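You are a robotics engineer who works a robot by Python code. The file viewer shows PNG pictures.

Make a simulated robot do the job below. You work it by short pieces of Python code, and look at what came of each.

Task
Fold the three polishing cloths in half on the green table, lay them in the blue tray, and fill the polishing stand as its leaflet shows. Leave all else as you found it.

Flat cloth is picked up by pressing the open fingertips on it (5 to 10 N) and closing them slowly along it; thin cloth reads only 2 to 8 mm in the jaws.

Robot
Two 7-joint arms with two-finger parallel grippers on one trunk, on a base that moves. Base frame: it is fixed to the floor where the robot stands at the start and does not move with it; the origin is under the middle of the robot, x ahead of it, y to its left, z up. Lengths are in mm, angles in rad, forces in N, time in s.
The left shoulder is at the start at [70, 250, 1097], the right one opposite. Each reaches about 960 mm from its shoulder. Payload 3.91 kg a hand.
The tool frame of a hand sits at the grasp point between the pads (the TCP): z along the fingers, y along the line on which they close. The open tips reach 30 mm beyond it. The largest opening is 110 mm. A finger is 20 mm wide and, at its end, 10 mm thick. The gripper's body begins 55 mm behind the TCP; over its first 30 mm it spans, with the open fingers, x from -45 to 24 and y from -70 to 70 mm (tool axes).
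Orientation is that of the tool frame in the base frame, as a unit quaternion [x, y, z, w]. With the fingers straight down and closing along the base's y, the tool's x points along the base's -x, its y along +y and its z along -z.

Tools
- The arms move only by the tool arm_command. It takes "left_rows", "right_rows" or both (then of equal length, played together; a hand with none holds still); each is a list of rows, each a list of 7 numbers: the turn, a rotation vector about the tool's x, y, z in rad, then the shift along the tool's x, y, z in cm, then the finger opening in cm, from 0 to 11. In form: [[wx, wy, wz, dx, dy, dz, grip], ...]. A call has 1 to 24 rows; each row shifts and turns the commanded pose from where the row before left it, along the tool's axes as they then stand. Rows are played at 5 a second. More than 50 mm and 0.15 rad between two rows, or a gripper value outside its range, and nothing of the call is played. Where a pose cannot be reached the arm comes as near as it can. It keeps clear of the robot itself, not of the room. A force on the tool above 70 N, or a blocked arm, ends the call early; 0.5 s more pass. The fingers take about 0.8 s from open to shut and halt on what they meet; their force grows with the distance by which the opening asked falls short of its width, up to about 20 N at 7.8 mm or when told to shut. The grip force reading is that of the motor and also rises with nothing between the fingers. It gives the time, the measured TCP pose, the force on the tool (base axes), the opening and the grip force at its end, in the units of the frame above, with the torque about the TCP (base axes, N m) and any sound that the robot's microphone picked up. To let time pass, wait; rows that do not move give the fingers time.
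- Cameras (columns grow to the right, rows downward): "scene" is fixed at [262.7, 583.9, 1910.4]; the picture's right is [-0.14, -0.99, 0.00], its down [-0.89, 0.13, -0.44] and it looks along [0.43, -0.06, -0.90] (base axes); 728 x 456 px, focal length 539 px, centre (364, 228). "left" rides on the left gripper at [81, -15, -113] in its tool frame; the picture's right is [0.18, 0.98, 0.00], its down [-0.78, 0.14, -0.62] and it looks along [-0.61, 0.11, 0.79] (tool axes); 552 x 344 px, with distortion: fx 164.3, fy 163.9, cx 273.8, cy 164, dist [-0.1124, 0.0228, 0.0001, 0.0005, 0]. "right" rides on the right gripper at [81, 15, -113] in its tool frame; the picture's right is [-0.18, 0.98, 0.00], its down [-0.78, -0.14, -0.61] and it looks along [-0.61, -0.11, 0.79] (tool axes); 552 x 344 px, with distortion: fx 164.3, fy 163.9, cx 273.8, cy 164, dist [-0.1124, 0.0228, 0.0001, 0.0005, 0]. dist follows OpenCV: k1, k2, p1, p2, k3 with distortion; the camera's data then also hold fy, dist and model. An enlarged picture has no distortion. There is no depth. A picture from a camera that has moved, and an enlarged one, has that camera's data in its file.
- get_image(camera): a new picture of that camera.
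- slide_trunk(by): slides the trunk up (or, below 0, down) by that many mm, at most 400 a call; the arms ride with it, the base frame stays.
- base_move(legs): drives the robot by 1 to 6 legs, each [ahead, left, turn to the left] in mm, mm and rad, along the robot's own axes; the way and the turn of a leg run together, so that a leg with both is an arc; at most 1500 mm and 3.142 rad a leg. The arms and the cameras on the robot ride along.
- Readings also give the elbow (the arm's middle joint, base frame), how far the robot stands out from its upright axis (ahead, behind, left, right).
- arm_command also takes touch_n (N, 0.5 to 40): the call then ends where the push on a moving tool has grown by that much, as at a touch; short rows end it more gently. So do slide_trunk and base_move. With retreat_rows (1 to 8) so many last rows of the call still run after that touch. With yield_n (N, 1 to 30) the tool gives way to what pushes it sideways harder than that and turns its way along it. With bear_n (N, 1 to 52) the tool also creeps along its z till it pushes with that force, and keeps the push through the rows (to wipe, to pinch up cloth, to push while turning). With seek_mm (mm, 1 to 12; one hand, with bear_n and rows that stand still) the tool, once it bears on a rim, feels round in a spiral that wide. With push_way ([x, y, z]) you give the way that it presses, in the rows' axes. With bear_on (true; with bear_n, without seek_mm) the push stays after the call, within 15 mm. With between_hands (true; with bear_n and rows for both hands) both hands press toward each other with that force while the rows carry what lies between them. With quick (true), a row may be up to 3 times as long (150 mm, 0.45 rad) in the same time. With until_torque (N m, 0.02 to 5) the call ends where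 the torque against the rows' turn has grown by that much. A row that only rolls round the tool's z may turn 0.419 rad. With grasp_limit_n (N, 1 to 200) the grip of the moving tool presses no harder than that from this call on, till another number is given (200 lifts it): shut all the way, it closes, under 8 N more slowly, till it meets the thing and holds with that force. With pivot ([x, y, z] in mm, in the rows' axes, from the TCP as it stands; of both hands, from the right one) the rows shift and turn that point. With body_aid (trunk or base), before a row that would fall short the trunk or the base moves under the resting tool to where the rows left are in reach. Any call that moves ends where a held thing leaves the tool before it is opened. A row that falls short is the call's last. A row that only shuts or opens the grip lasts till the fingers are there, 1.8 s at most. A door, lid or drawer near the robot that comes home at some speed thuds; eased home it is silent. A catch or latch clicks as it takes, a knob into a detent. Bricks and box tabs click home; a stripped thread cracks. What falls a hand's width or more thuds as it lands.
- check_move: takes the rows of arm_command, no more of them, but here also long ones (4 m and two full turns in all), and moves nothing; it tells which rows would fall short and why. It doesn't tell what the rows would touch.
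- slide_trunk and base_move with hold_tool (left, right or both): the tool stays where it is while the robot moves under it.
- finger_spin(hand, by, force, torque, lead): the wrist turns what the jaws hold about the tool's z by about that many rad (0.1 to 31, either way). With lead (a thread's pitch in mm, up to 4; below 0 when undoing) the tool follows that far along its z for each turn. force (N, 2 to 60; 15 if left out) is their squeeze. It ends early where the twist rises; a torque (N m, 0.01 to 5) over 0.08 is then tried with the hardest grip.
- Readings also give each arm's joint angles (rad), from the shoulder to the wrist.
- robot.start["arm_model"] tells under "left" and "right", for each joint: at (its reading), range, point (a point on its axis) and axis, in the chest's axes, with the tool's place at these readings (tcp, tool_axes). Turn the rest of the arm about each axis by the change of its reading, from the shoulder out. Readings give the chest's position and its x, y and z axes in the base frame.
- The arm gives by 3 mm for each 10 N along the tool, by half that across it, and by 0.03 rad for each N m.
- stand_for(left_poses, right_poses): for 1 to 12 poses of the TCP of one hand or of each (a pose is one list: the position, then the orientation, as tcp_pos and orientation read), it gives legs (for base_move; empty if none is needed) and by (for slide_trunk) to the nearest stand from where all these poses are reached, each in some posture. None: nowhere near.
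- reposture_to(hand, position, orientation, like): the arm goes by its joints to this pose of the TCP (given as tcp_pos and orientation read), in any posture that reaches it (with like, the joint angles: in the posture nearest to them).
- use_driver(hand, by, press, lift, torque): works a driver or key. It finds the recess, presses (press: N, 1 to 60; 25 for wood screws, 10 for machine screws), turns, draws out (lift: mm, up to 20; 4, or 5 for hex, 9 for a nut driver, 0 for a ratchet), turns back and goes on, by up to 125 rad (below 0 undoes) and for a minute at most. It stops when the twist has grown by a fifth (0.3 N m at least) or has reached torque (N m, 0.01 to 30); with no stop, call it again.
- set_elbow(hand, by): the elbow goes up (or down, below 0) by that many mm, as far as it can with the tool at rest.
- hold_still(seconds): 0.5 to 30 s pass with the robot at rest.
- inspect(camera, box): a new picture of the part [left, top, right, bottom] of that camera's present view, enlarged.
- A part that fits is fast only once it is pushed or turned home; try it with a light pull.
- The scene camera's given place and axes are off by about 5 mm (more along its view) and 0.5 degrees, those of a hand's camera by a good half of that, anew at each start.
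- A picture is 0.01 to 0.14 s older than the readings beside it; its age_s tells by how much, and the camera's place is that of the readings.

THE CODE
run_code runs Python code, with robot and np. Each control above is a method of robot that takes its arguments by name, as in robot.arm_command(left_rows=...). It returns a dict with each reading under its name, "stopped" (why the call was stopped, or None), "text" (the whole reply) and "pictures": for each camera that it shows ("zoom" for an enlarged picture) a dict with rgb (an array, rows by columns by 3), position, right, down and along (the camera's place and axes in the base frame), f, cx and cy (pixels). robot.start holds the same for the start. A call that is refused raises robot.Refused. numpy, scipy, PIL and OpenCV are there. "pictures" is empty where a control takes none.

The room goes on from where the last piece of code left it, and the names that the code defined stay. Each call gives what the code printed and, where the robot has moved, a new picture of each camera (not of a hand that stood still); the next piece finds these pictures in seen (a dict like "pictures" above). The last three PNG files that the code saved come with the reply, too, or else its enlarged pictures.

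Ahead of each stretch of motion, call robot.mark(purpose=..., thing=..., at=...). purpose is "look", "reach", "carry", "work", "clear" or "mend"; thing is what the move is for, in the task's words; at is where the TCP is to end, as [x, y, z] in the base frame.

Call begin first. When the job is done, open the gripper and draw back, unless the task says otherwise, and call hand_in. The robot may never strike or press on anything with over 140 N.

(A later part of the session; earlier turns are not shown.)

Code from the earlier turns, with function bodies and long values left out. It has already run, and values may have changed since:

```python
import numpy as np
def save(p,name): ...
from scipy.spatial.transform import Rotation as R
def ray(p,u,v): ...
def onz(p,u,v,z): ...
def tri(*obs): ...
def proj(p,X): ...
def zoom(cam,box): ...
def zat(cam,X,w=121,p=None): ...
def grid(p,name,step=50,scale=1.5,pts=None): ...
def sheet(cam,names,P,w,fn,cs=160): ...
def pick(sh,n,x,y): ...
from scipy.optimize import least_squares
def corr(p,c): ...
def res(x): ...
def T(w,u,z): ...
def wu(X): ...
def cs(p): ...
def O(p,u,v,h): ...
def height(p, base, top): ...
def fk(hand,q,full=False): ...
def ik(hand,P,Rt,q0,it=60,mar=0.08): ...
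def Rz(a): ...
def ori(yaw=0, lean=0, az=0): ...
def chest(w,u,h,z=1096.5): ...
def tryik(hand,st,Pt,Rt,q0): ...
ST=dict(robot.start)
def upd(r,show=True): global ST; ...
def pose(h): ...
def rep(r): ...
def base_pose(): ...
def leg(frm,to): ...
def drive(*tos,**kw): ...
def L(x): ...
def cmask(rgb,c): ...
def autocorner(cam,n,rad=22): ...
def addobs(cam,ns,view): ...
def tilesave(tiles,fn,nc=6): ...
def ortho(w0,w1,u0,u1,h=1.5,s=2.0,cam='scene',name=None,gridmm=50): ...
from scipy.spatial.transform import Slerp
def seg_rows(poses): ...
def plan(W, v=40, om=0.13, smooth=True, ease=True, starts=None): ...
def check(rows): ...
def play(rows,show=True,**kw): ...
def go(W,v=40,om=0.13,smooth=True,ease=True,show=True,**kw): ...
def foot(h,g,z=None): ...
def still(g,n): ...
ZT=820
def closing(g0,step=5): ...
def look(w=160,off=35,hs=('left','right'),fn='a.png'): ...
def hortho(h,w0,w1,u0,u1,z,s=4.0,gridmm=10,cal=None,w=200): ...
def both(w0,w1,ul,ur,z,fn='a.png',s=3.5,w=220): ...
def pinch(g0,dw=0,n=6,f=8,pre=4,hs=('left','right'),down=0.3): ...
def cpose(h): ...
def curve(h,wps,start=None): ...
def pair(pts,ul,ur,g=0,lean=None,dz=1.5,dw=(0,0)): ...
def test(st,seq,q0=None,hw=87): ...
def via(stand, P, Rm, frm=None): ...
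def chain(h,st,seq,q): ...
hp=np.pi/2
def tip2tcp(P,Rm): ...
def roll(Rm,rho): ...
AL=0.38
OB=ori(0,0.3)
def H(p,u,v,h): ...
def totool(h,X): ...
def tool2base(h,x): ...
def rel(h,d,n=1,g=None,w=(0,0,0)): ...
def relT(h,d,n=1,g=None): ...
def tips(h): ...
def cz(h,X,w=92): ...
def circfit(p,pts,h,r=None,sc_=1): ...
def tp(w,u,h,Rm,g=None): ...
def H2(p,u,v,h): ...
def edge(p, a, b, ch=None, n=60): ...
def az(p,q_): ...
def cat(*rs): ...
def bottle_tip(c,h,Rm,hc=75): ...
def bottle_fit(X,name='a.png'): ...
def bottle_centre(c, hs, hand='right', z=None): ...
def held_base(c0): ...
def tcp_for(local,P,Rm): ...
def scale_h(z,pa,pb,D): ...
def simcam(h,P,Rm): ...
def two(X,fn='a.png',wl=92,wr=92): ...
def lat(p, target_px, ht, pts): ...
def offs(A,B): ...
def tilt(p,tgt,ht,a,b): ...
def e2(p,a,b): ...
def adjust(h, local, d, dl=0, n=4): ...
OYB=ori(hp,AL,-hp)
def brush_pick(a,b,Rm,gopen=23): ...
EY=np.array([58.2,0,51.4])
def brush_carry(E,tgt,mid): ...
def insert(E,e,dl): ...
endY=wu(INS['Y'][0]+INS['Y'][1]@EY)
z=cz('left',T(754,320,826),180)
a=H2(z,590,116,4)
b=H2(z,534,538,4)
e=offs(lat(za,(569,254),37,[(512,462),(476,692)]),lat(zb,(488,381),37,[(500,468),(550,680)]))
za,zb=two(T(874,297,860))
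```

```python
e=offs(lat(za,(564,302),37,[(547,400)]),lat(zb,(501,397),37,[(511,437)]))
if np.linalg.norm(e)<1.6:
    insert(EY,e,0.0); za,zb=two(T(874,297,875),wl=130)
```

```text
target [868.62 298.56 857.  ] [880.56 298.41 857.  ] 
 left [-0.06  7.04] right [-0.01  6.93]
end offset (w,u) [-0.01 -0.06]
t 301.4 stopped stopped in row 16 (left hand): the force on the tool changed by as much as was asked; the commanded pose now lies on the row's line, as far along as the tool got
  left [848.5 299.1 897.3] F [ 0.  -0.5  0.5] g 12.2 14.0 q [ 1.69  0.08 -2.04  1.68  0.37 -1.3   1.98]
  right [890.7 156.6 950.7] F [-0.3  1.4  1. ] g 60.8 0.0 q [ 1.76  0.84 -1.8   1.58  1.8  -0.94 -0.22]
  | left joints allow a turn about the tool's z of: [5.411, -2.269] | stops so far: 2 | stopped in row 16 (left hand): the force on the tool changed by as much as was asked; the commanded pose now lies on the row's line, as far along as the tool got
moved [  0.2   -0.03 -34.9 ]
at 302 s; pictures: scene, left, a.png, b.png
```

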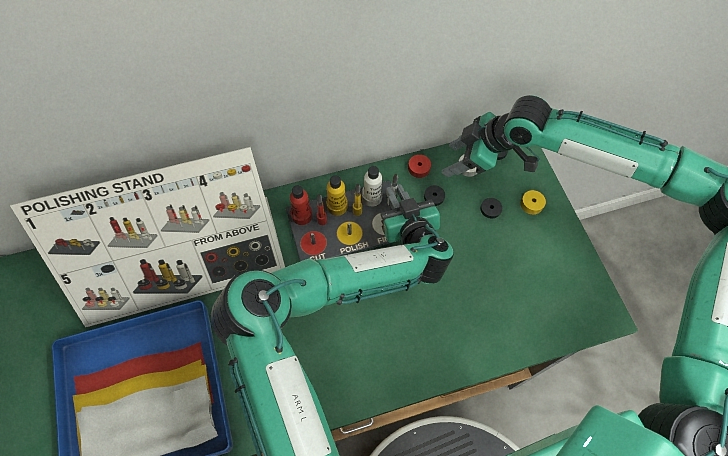

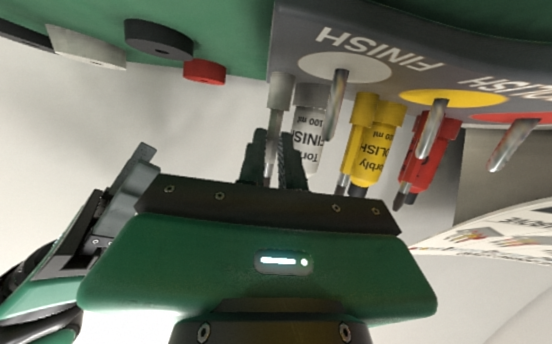

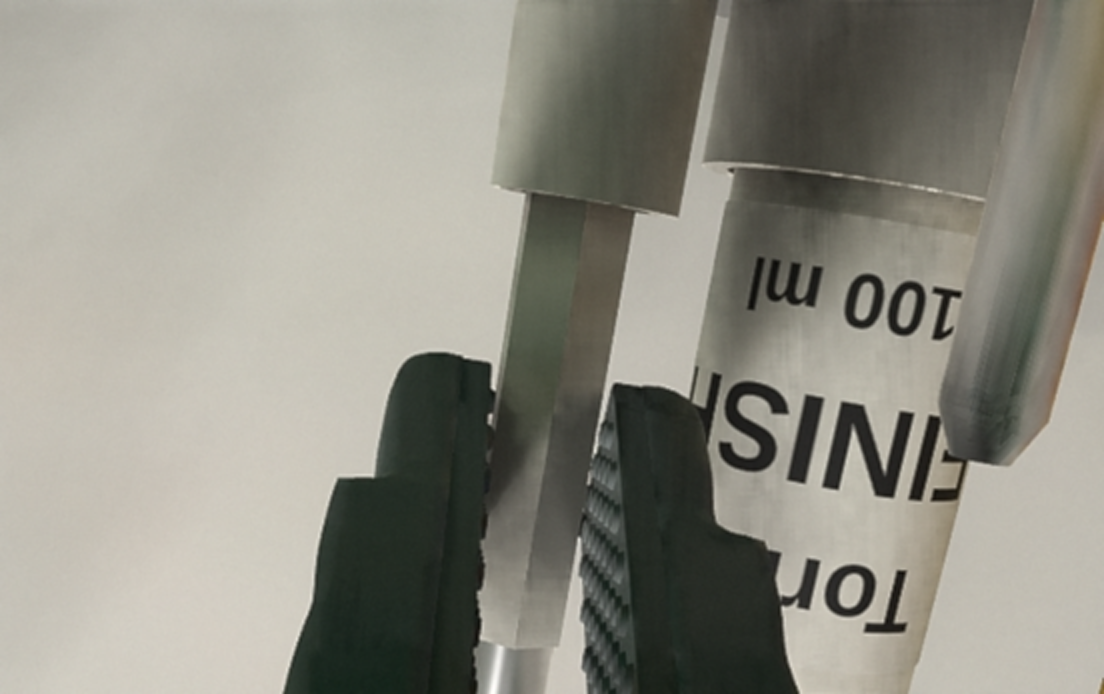

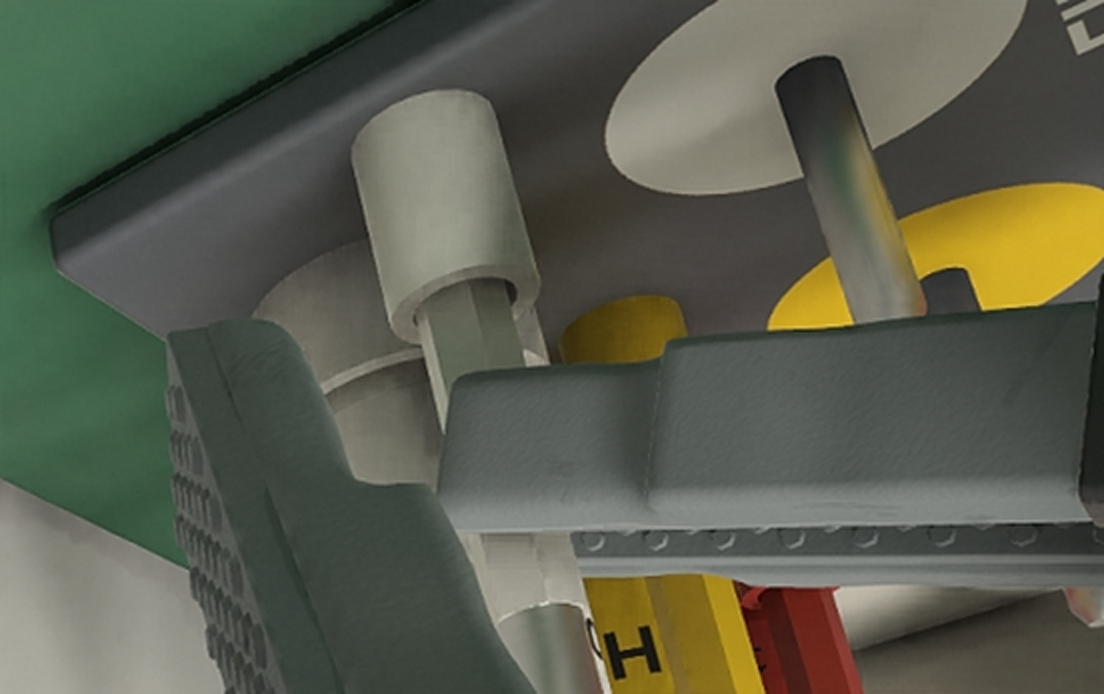

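```python
robot.mark(purpose='clear',thing='white brush',at=L(T(775,670,965)))
r=play({'left_rows':still(23,1)},show=False); t0=tips('left')
OVL=ori(-1.0,0.9,-1.0); Rm_=Slerp([0,1],R.from_matrix([pose('left')[1],OVL]))([0.03,0.35,0.75]).as_matrix()
cWp=(927.5,90); t1=tips('right')
Rr_=Slerp([0,1],R.from_matrix([pose('right')[1],OB]))([0.05,0.45,0.85]).as_matrix()
W={'left':[tp(t0[0]-55,t0[1],t0[2]-ZT+32,Rm_[0],23),tp(775,390,135,Rm_[1],40),tp(775,540,135,Rm_[2],60),tp(785,655,125,OVL,70)],
   'right':[tp(t1[0],t1[1]-3,105,Rr_[0],62),tp(905,135,100,Rr_[1],66),tp(910,100,80,Rr_[2],68),tp(*bottle_tip(cWp,50,OB,12),OB,68)]}
rows=plan(W,v=[22,40,42,35]); print(len(rows['left_rows'])); c=check(rows)
if 'every row' in c['text']:
    robot.mark(purpose='reach',thing='white pad',at=L(T(920,90,854)))
    play(rows); print('elbows',wu(np.array(ST['left_elbow'])),wu(np.array(ST['right_elbow'])))
    z=cz('right',T(cWp[0],cWp[1],835),110); grid(z,'a.png',step=0,scale=2)
    grid(cz('left',T(830,415,870),130),'b.png',step=0,scale=1.5)
```

```text
15
check: every row is in reach
t 308.4 stopped None
  left [773.4 674.5 963.6] F [-0.3 -0.5 -0.3] g 68.8 0.0 q [ 1.48  1.17 -1.48  1.74  2.11 -0.84 -0.75]
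  right [906.2  91.7 898.8] F [-0.2  0.1  0.6] g 66.6 0.0 q [ 1.84  0.75 -2.01  1.52  1.55 -1.13  0.88]
  | left joints allow a turn about the tool's z of: [2.269, -4.189] | right joints allow a turn about the tool's z of: [2.094, -3.84] | stops so far: 2
elbows [ 349.72  947.72 1079.  ] [ 581.91 -154.1  1167.2 ]
at 308 s; pictures: scene, right, left, a.png, b.png
```

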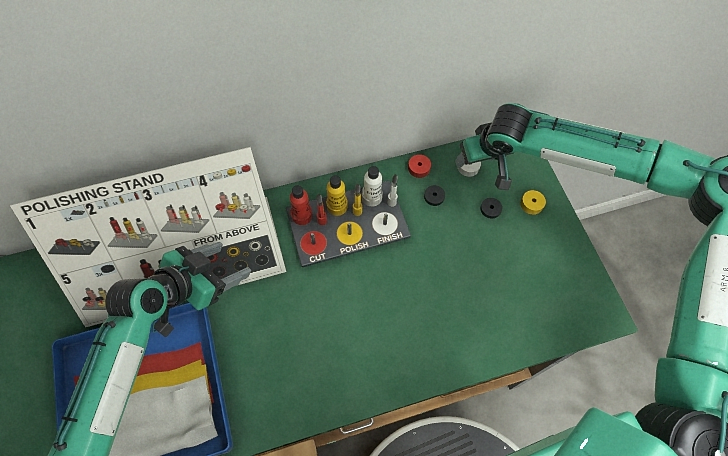

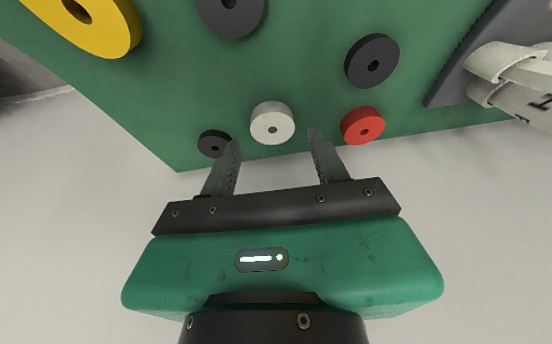

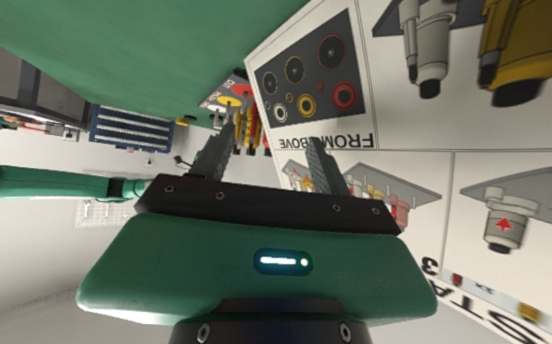

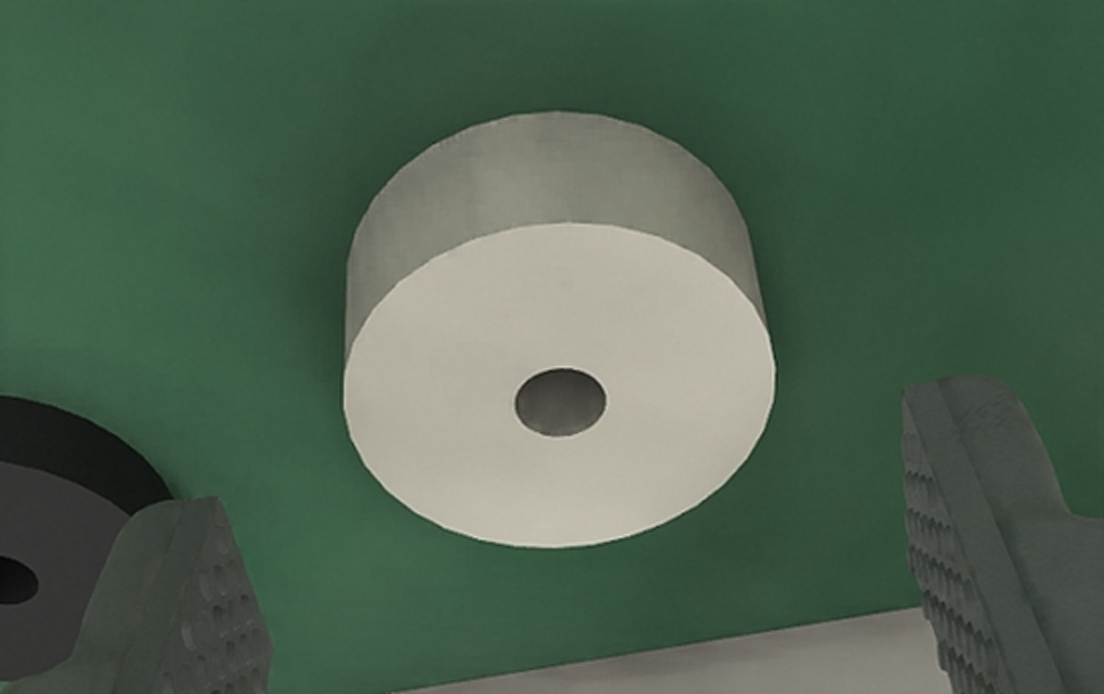

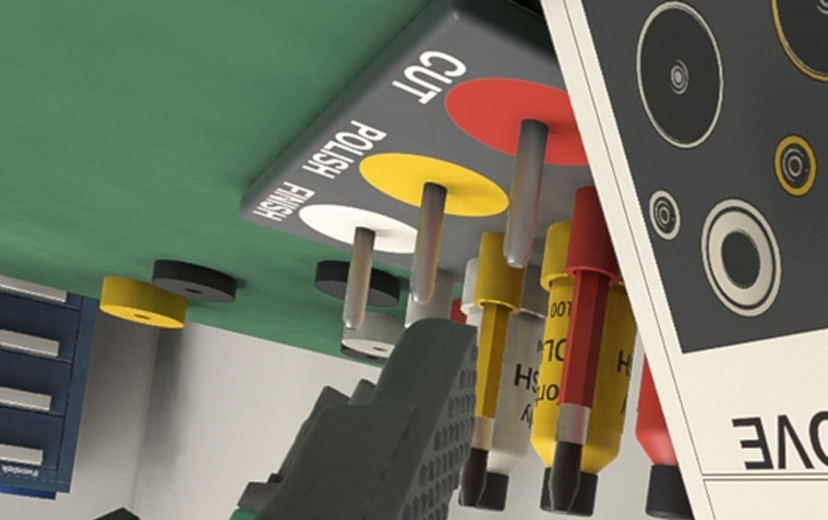

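```python
def disc_fit(z,c,h,r,n=24,rad=3.0):
    # top face circle by edges; returns centre, radius at assumed height h
    c=np.array(c,float)
    for rr in (rad,1.2):
        Q=[]
        for a in np.linspace(0,2*np.pi,n,endpoint=False):
            d=np.array([np.cos(a),np.sin(a)]); e=proj(z,[T(*(c+d*(r-rr)),ZT+h),T(*(c+d*(r+rr)),ZT+h)])
            if e.min()<1 or e[:,0].max()>550 or e[:,1].max()>345: continue
            Q.append(H(z,*edge(z,e[0],e[1]),h)[:2])
        Q=np.array(Q); s=least_squares(lambda x:np.linalg.norm(Q-x[:2],axis=1)-x[2],np.r_[c,r],loss='cauchy',f_scale=0.25); c,r=s.x[:2],s.x[2]
    return c,r,np.median(np.abs(s.fun)).round(2)
c0=H2(z,561,402,20)[:2]; print(c0)
for h in (18,20,22): print(h,disc_fit(z,H2(z,561,402,h)[:2],h,26))
print('bottom',[circfit(z,[(348,260),(385,180),(460,130),(555,111),(650,130),(720,180),(750,235)],h,sc_=2) for h in (0,2)])
```

```text
[926.07  89.9 ]
18 (array([928.01,  89.42]), np.float64(25.885774182478084), np.float64(0.17))
20 (array([926.16,  89.66]), np.float64(25.525240889461333), np.float64(0.16))
22 (array([924.32,  89.92]), np.float64(25.164229020507978), np.float64(0.17))
bottom [(array([926.26,  89.44,  25.77]), np.float64(0.17)), (array([924.65,  89.66,  25.45]), np.float64(0.17))]
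at 308 s; pictures: none, as the robot has not moved
```

```python
def disc_pick(c,top,r,gopen,lim,htip=4.5):
    rr=go({'right':[tp(*bottle_tip(c,htip+9,OB,top*0.6),OB,gopen)]},v=18,show=False)
    t0=tips('right'); tgt=np.array(bottle_tip(c,htip,OB,top*0.6))+[0,0,ZT]
    rr=play(relT('right',tgt-t0,3),touch_n=2.5,show=False)
    if rr['stopped']: print('touched at',tips('right')); play(relT('right',(0,0,1.5),1),show=False)
    rr=play({'right_rows':still(0,2)},grasp_limit_n=lim)
    z=cz('right',T(c[0],c[1],ZT+top),100); return z
rows=plan({'left':[(wu(pose('left')[0]),None,0)]}); play({'left_rows':still(0,1)},show=False)
z=disc_pick((927.3,89.8),20,26,66,6); PB=pose('right'); grid(z,'a.png',step=0,scale=2)
for h in (18,20): print(h,disc_fit(z,(928-(h-18),wu(PB[0])[1]),h,25.8))
```

```text
t 314.8 stopped None
  left [772.8 673.7 963.6] F [-0.2 -0.2 -0.1] g 0.0 0.1 q [ 1.48  1.17 -1.48  1.74  2.1  -0.84 -0.75]
  right [921.   89.4 853.3] F [-0.1  0.1  0.5] g 49.0 3.9 q [ 1.76  0.72 -2.01  1.46  1.51 -1.07  0.87]
  | right joints allow a turn about the tool's z of: [2.094, -3.84] | stops so far: 2
18 (array([929.66,  89.68]), np.float64(25.80170829502349), np.float64(0.36))
20 (array([927.03,  89.73]), np.float64(25.033814304758867), np.float64(0.43))
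at 315 s; pictures: scene, right, left, a.png
```

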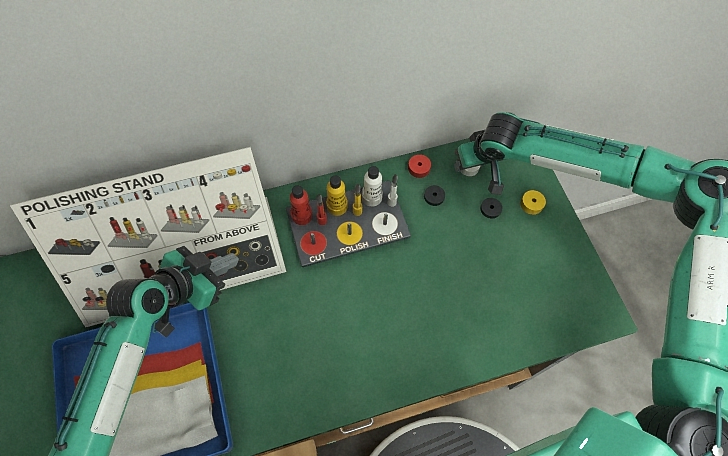

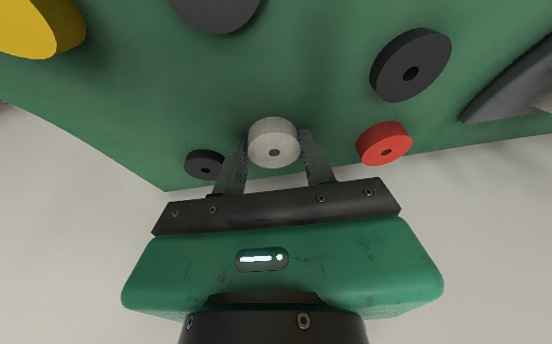

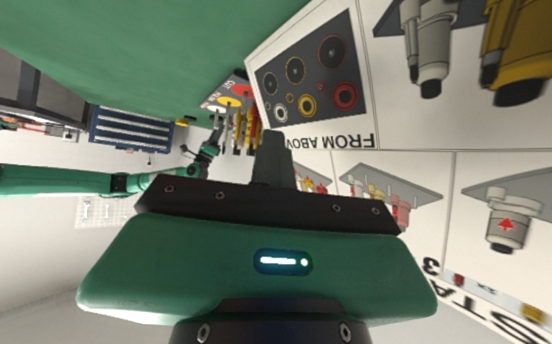

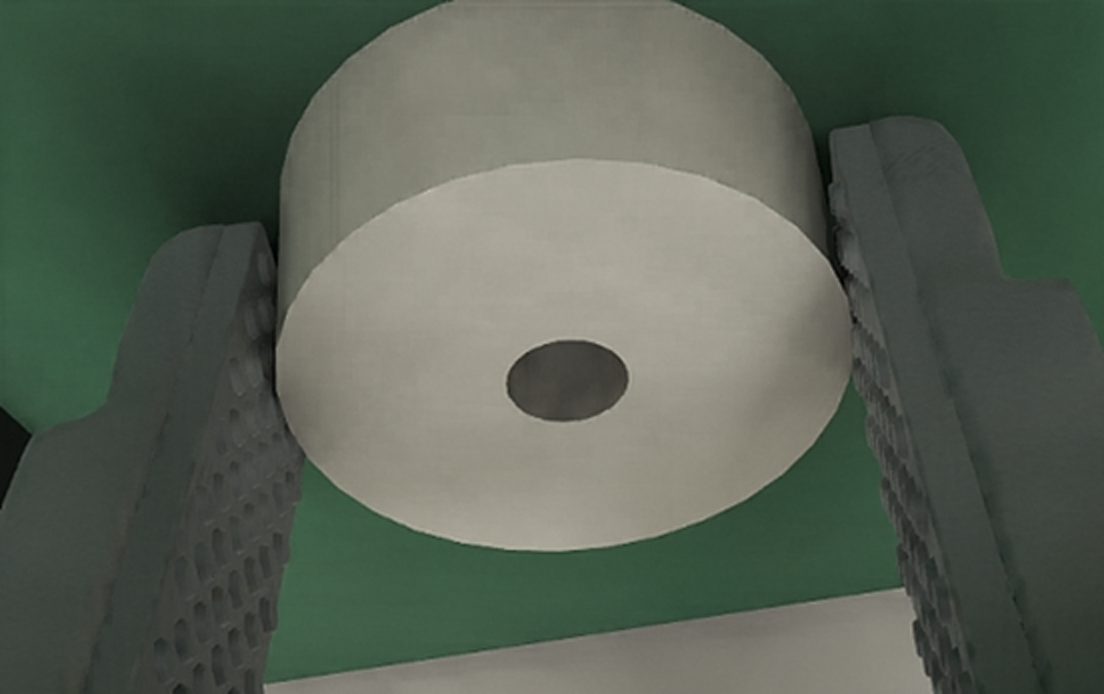

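```python
def held_disc(z,c,top,rtrue,thick):
    f=[disc_fit(z,(c[0]-(h-top)*1.1,wu(pose('right')[0])[1]),h,rtrue) for h in (top-1,top+1.5)]
    k=(f[0][1]-rtrue)/(f[0][1]-f[1][1]); print('fits',f,'k',k); k=np.clip(k,-0.6,1.2)
    cc=f[0][0]+(f[1][0]-f[0][0])*k; h=top-1+2.5*k; p,Rm=pose('right')
    return (T(cc[0],cc[1],ZT+h-thick)-p)@Rm
hole=H2(z,567.5,380.5,20); print('hole',hole)
HD=(T(hole[0],hole[1],ZT)-PB[0])@PB[1]; print(HD)
PEG={'W':np.array([833.7,325.8]),'Y':np.array([832.5,408.2]),'R':np.array([831.3,490.8])}
def disc_carry(HD,k,vias,hh=68):
    b=wu(tool2base('right',HD)[0]); P=[(b[0]-2,b[1]+2,ZT+30)]+[(w,u,ZT+h) for w,u,h in vias]+[(PEG[k][0],PEG[k][1],ZT+hh)]
    rows=plan({'right':[(tcp_for(HD,p,OB),OB,0) for p in P]},v=[18]+[38]*len(vias)+[26]); c=check(rows)
    if 'every row' in c['text']:
        play(rows)
        a=cz('left',T(PEG[k][0]-6,PEG[k][1]+5,ZT+60),92); b=cz('right',T(PEG[k][0],PEG[k][1],ZT+50),140); grid(a,'a.png',step=0,scale=2); grid(b,'b.png',step=0,scale=2); return a,b
robot.mark(purpose='carry',thing='white pad',at=L(T(827,326,866)))
za,zb=disc_carry(HD,'W',[(862,165,72),(828,262,78)])
```

```text
hole [926.9   89.63 840.  ]
[ 4.22  0.32 33.56]
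check: every row is in reach
t 318.1 stopped None
  left [773.3 674.5 963.9] F [-0.1 -0.3 -0.2] g 0.0 0.1 q [ 1.48  1.17 -1.48  1.74  2.1  -0.84 -0.75]
  right [829.  325.6 922.8] F [-0.  -0.2  0.6] g 47.7 4.7 q [ 1.87  0.36 -1.94  1.6   1.55 -1.22  1.35]
  | right joints allow a turn about the tool's z of: [1.571, -4.189] | stops so far: 2
at 318 s; pictures: scene, right, a.png, b.png
```

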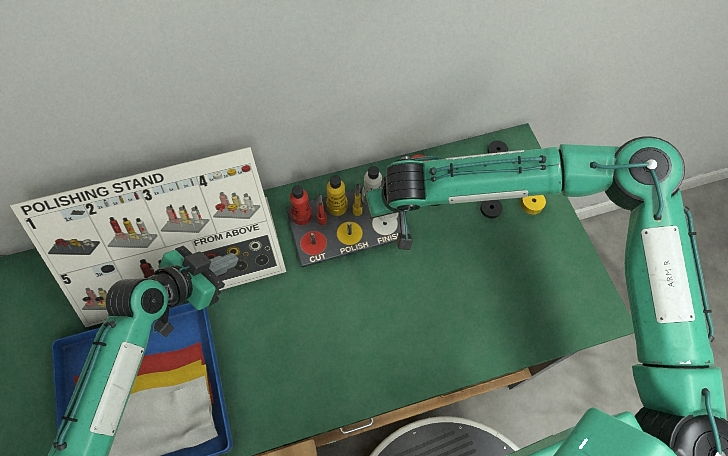

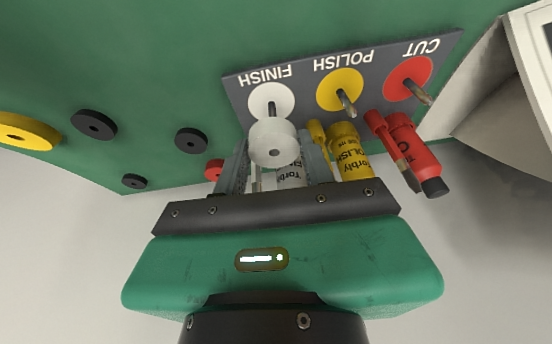

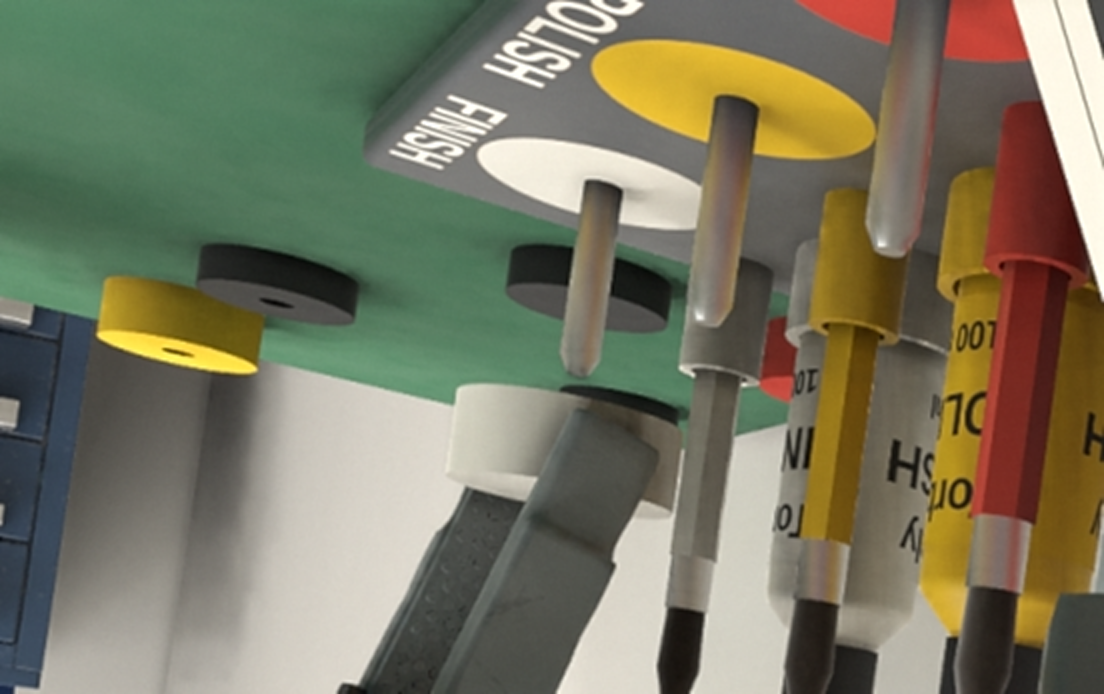

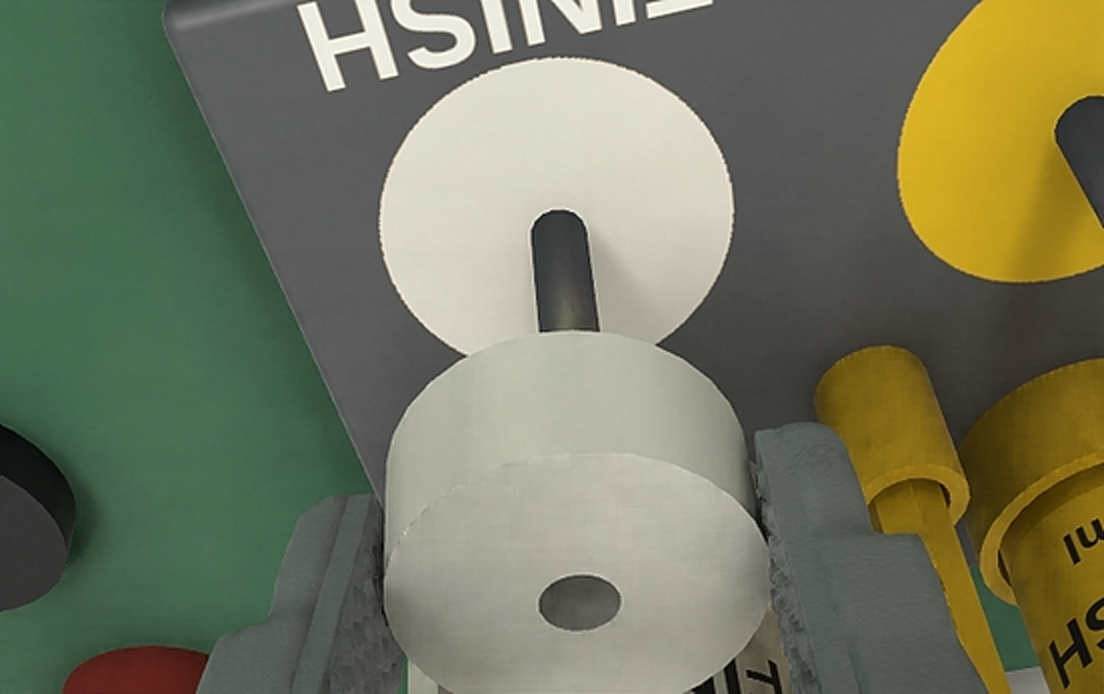

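```python
import inspect as _i
A=lat(za,(579,368),55,[(565,449)]); B=lat(zb,(559,236),13,[(580,602)])
print(A,B); print(offs(A,B))
grid(za,'za.png',0,2); grid(zb,'zb.png',0,2)
```

```text
(array([0.95, 0.3 ]), array([[-0.61, 21.11]]), array([838.56, 304.94, 875.  ])) (array([0.12, 0.99]), array([[-0.64, 75.9 ]]), array([835.55, 326.48, 833.  ]))
target [838.56 304.94 875.  ] [835.55 326.48 833.  ] 
 left [-0.61 21.11] right [-0.64 75.9 ]
end offset (w,u) [-0.45 -0.59]
[-0.45 -0.59]
at 318 s; pictures: za.png, zb.png
```

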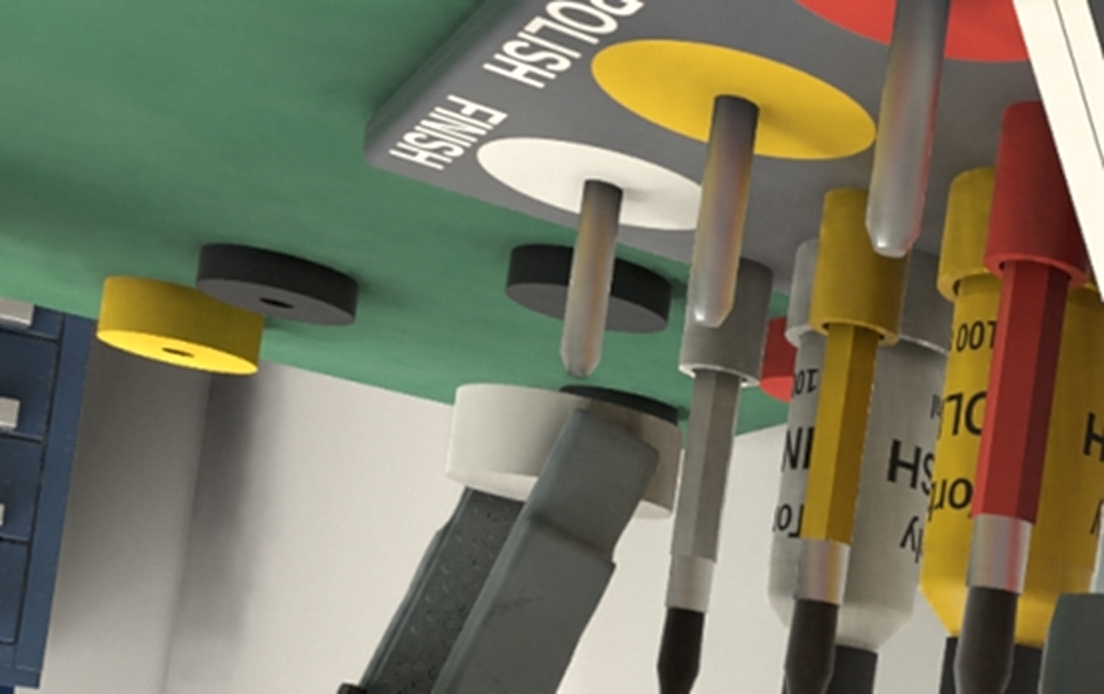

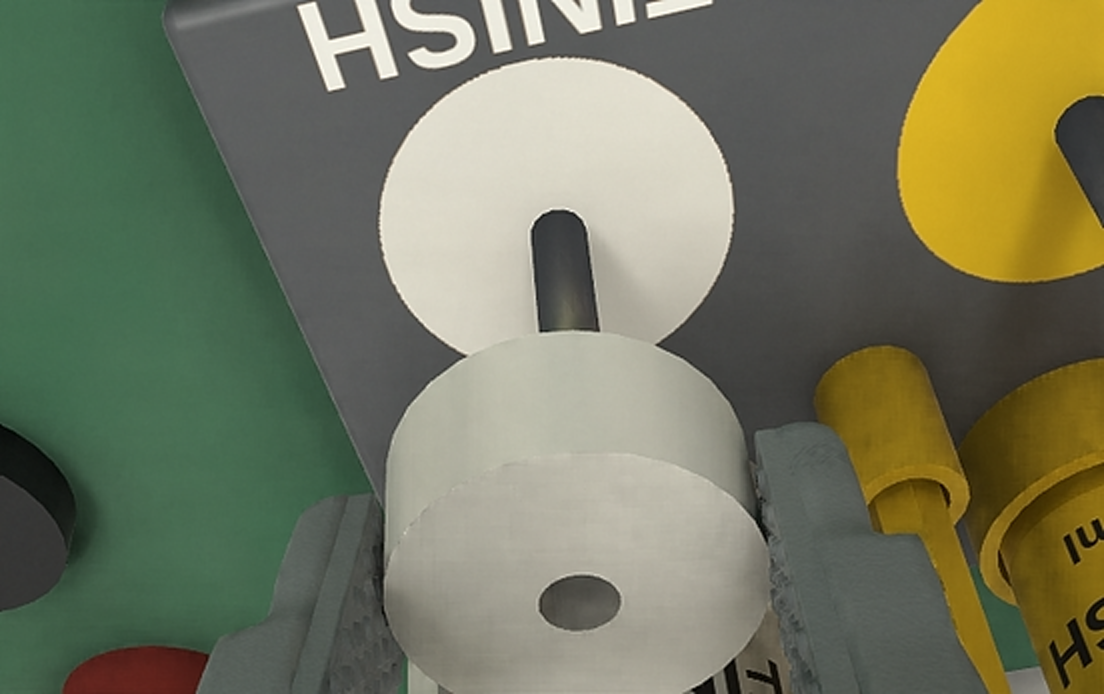

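```python
e=np.array([-0.45,-0.59])
robot.mark(purpose='carry',thing='white pad onto the white peg',at=L(T(829.4,326.2,922.8-56)))
r=play(cat(relT('right',(-e[0],-e[1],-4),1),relT('right',(0,0,-54),14)),touch_n=2.5)
print(r['stopped'], tips('right'), wu(pose('right')[0]))
a=cz('left',T(PEG['W'][0]-6,PEG['W'][1]+5,ZT+40),92); b=cz('right',T(PEG['W'][0],PEG['W'][1],ZT+30),140); grid(a,'a.png',step=0,scale=2); grid(b,'b.png',step=0,scale=2)
```

```text
t 319.7 stopped stopped in row 5 (right hand): the force on the tool changed by as much as was asked; the commanded pose now lies on the row's line, as far along as the tool got
  left [773.3 674.5 963.9] F [-0.1 -0.2 -0.2] g 0.0 0.1 q [ 1.48  1.17 -1.48  1.74  2.1  -0.84 -0.75]
  right [829.5 326.4 909.3] F [0.4 1.5 0.7] g 46.7 4.3 q [ 1.84  0.35 -1.95  1.6   1.53 -1.21  1.35]
  | right joints allow a turn about the tool's z of: [1.571, -4.363] | stops so far: 2 | stopped in row 5 (right hand): the force on the tool changed by as much as was asked; the commanded pose now lies on the row's line, as far along as the tool got
stopped in row 5 (right hand): the force on the tool changed by as much as was asked; the commanded pose now lies on the row's line, as far along as the tool got [838.23 326.64 880.59] [829.53 326.44 909.3 ]
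at 320 s; pictures: scene, right, a.png, b.png
```

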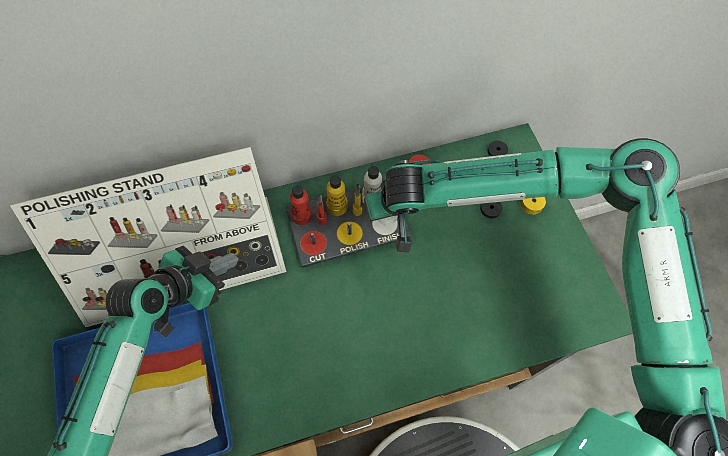

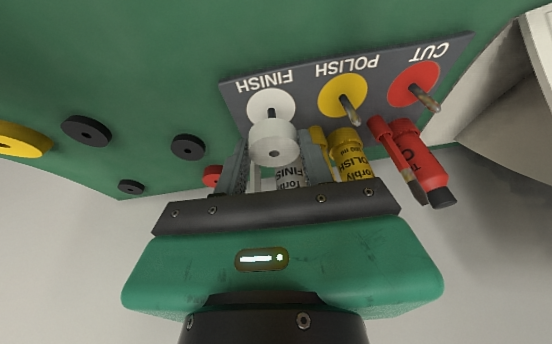

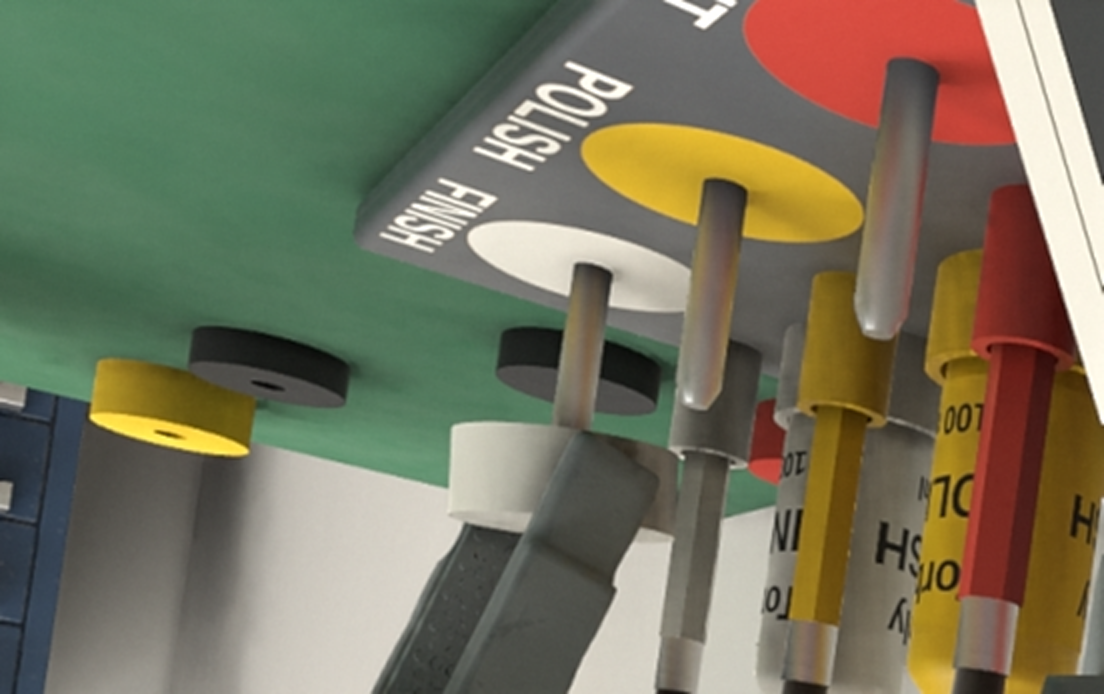

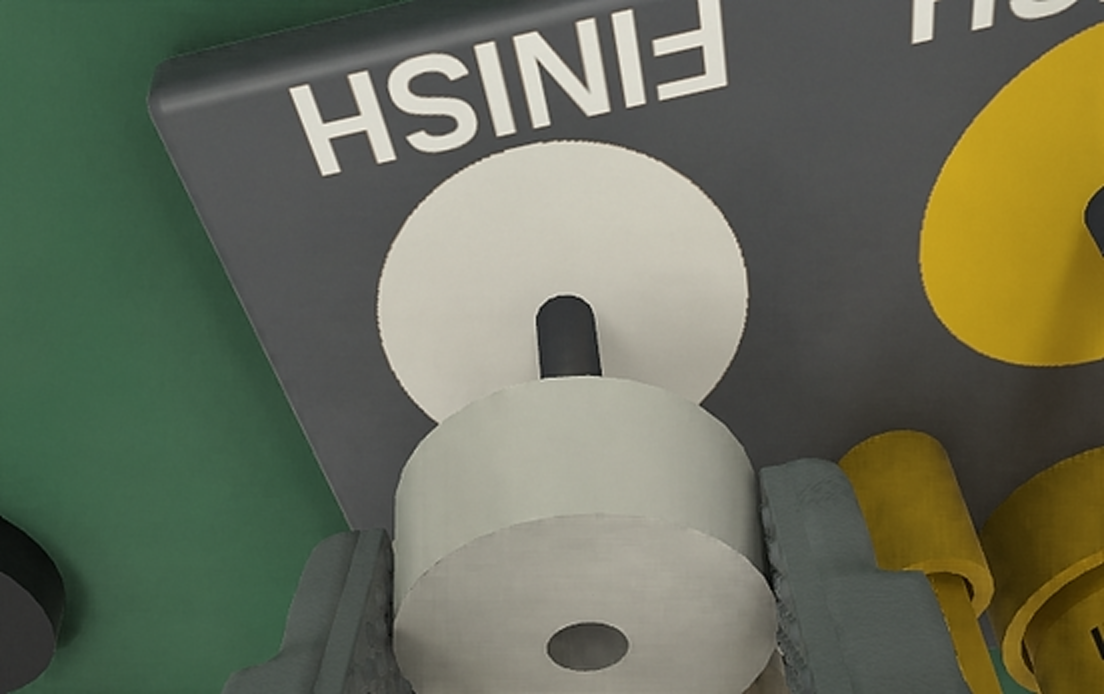

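```python
print(r['text'])
a=cz('left',T(PEG['W'][0]+4,PEG['W'][1]-18,ZT+60),50); b=cz('right',T(PEG['W'][0],PEG['W'][1],ZT+60),140); grid(a,'a.png',step=50,scale=2); grid(b,'b.png',step=50,scale=2)
```

```text
t: 319.7
left_tcp_pos: [668.5, 778.5, 963.9]
left_orientation: [0.375, 0.819, -0.181, 0.395]
left_force: [-0.1, -0.2, -0.2]
left_ft_torque: [0.0, -0.03, -0.01]
left_grip_width: 0.0
left_gripper_force: 0.1
left_joint angles: [1.484, 1.169, -1.48, 1.74, 2.098, -0.843, -0.749]
left_elbow: [211.0, 988.0, 1080.1]
right_tcp_pos: [774.1, 442.1, 909.3]
right_orientation: [-0.071, 0.987, 0.014, 0.146]
right_force: [0.2, 1.5, 0.7]
right_ft_torque: [0.06, -0.04, 0.01]
right_grip_width: 46.7
right_gripper_force: 4.3
right_joint angles: [1.845, 0.353, -1.946, 1.595, 1.529, -1.208, 1.353]
right_elbow: [634.8, 82.2, 1189.9]
right joints allow a turn about the tool's z of: [1.571, -4.363]
trunk travel left (down, up): [-528.0, 412.0]
robot x, y, heading: [121.9, 338.6, 0.243]
stands out: [680.0, 290.0, 690.0, 450.0]
chest position: [124.1, 339.5, 1092.9]
chest axes: [[0.9709, 0.2393, -0.0041], [-0.2393, 0.9709, -0.0015], [0.0037, 0.0024, 1.0]]
stops so far: 2
stopped in row 5 (right hand): the force on the tool changed by as much as was asked; the commanded pose now lies on the row's line, as far along as the tool got
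at 320 s; pictures: a.png, b.png
```

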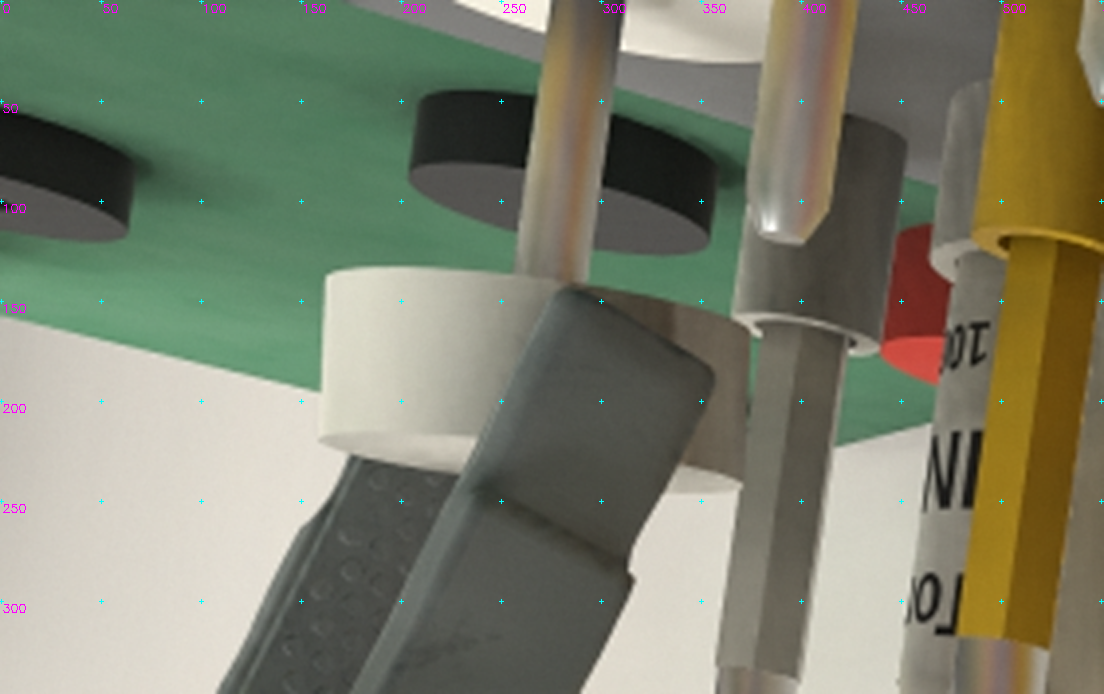

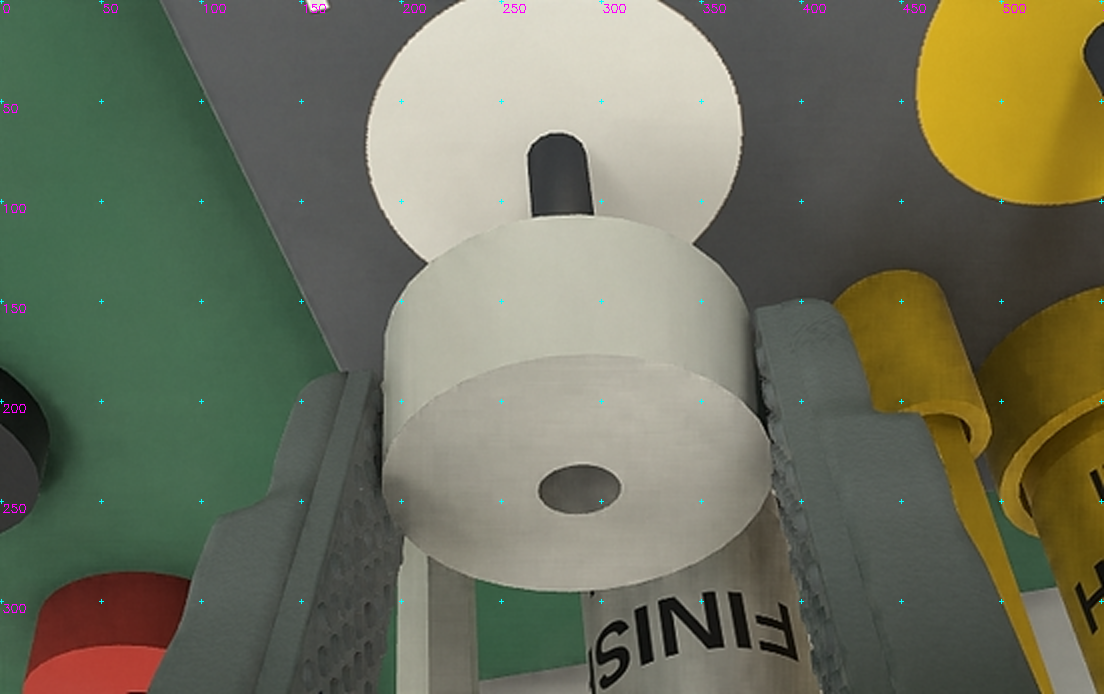

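```python
r=play(cat(relT('right',(0.7,0.3,0),1),relT('right',(0,0,-8),5),relT('right',(0,0,-35),9)),touch_n=2.5)
print(r['stopped'], tips('right'), wu(pose('right')[0]))
a=cz('left',T(PEG['W'][0]+4,PEG['W'][1]-18,ZT+40),70); b=cz('right',T(PEG['W'][0],PEG['W'][1],ZT+40),140); grid(a,'a.png',step=0,scale=2); grid(b,'b.png',step=0,scale=2)
```

```text
t 321.1 stopped stopped in row 4 (right hand): the force on the tool changed by as much as was asked; the commanded pose now lies on the row's line, as far along as the tool got
  left [773.4 674.5 963.7] F [-0.2 -0.3 -0.2] g 0.0 0.0 q [ 1.48  1.17 -1.48  1.74  2.1  -0.84 -0.75]
  right [830.5 326.9 908.4] F [0.8 2.  0.7] g 46.7 4.2 q [ 1.84  0.35 -1.94  1.59  1.53 -1.21  1.35]
  | right joints allow a turn about the tool's z of: [1.571, -4.189] | stops so far: 2 | stopped in row 4 (right hand): the force on the tool changed by as much as was asked; the commanded pose now lies on the row's line, as far along as the tool got
stopped in row 4 (right hand): the force on the tool changed by as much as was asked; the commanded pose now lies on the row's line, as far along as the tool got [839.21 327.11 879.69] [830.51 326.9  908.4 ]
at 321 s; pictures: scene, a.png, b.png
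```

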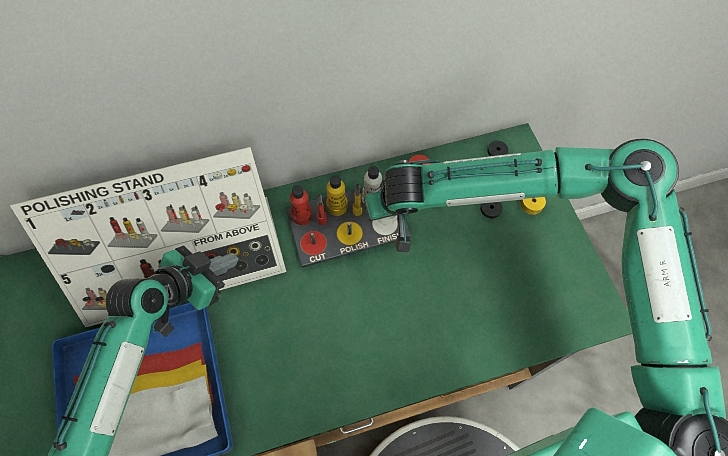

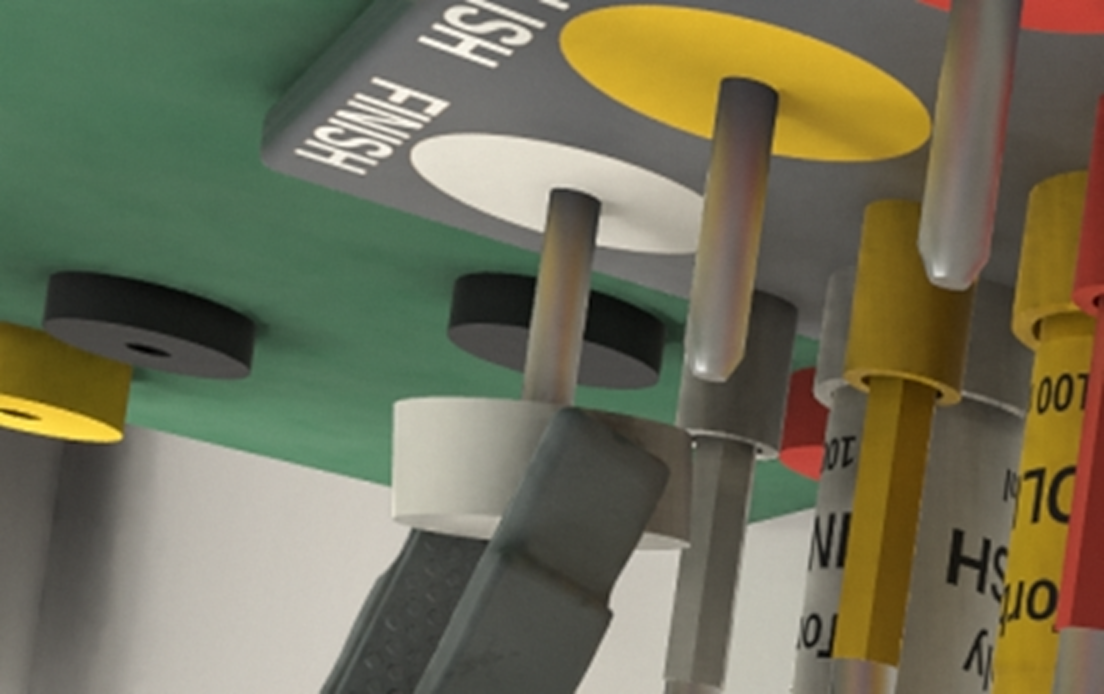

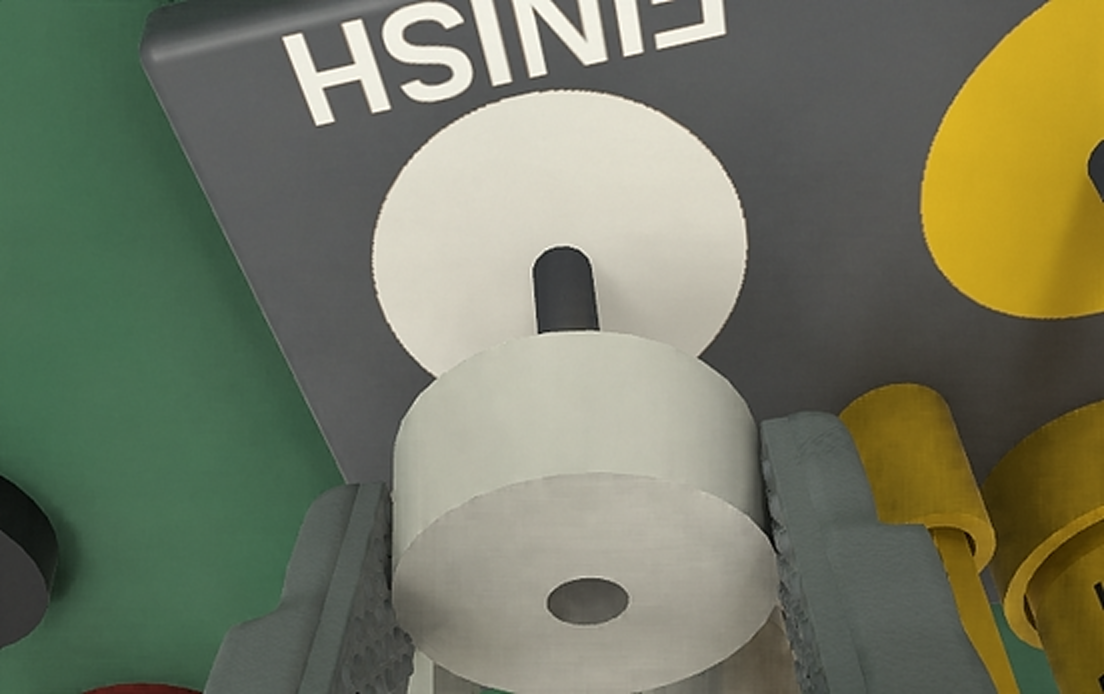

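```python
print(r['right_force'], r['right_ft_torque'])
r=play(cat(relT('right',(0.3,1.1,0.0),1),{'right_rows':still(0,2)}))
print(r['right_force'], r['right_ft_torque'], wu(pose('right')[0]))
a=cz('left',T(PEG['W'][0]+4,PEG['W'][1]-18,ZT+55),60); b=cz('right',T(PEG['W'][0],PEG['W'][1],ZT+50),120); grid(a,'a.png',step=0,scale=2); grid(b,'b.png',step=0,scale=2)
```

```text
[0.5, 2.1, 0.7] [0.06, -0.04, 0.0]
t 321.8 stopped None
  left [773.3 674.4 964. ] F [-0.1 -0.3 -0.2] g 0.0 0.0 q [ 1.48  1.17 -1.48  1.74  2.1  -0.84 -0.75]
  right [830.8 326.9 908.5] F [-0.2  0.   0.5] g 46.7 4.3 q [ 1.84  0.35 -1.94  1.59  1.53 -1.21  1.35]
  | right joints allow a turn about the tool's z of: [1.571, -4.189] | stops so far: 2
[-0.2, 0.0, 0.5] [-0.01, 0.0, 0.0] [830.8  326.86 908.5 ]
at 322 s; pictures: scene, a.png, b.png
```

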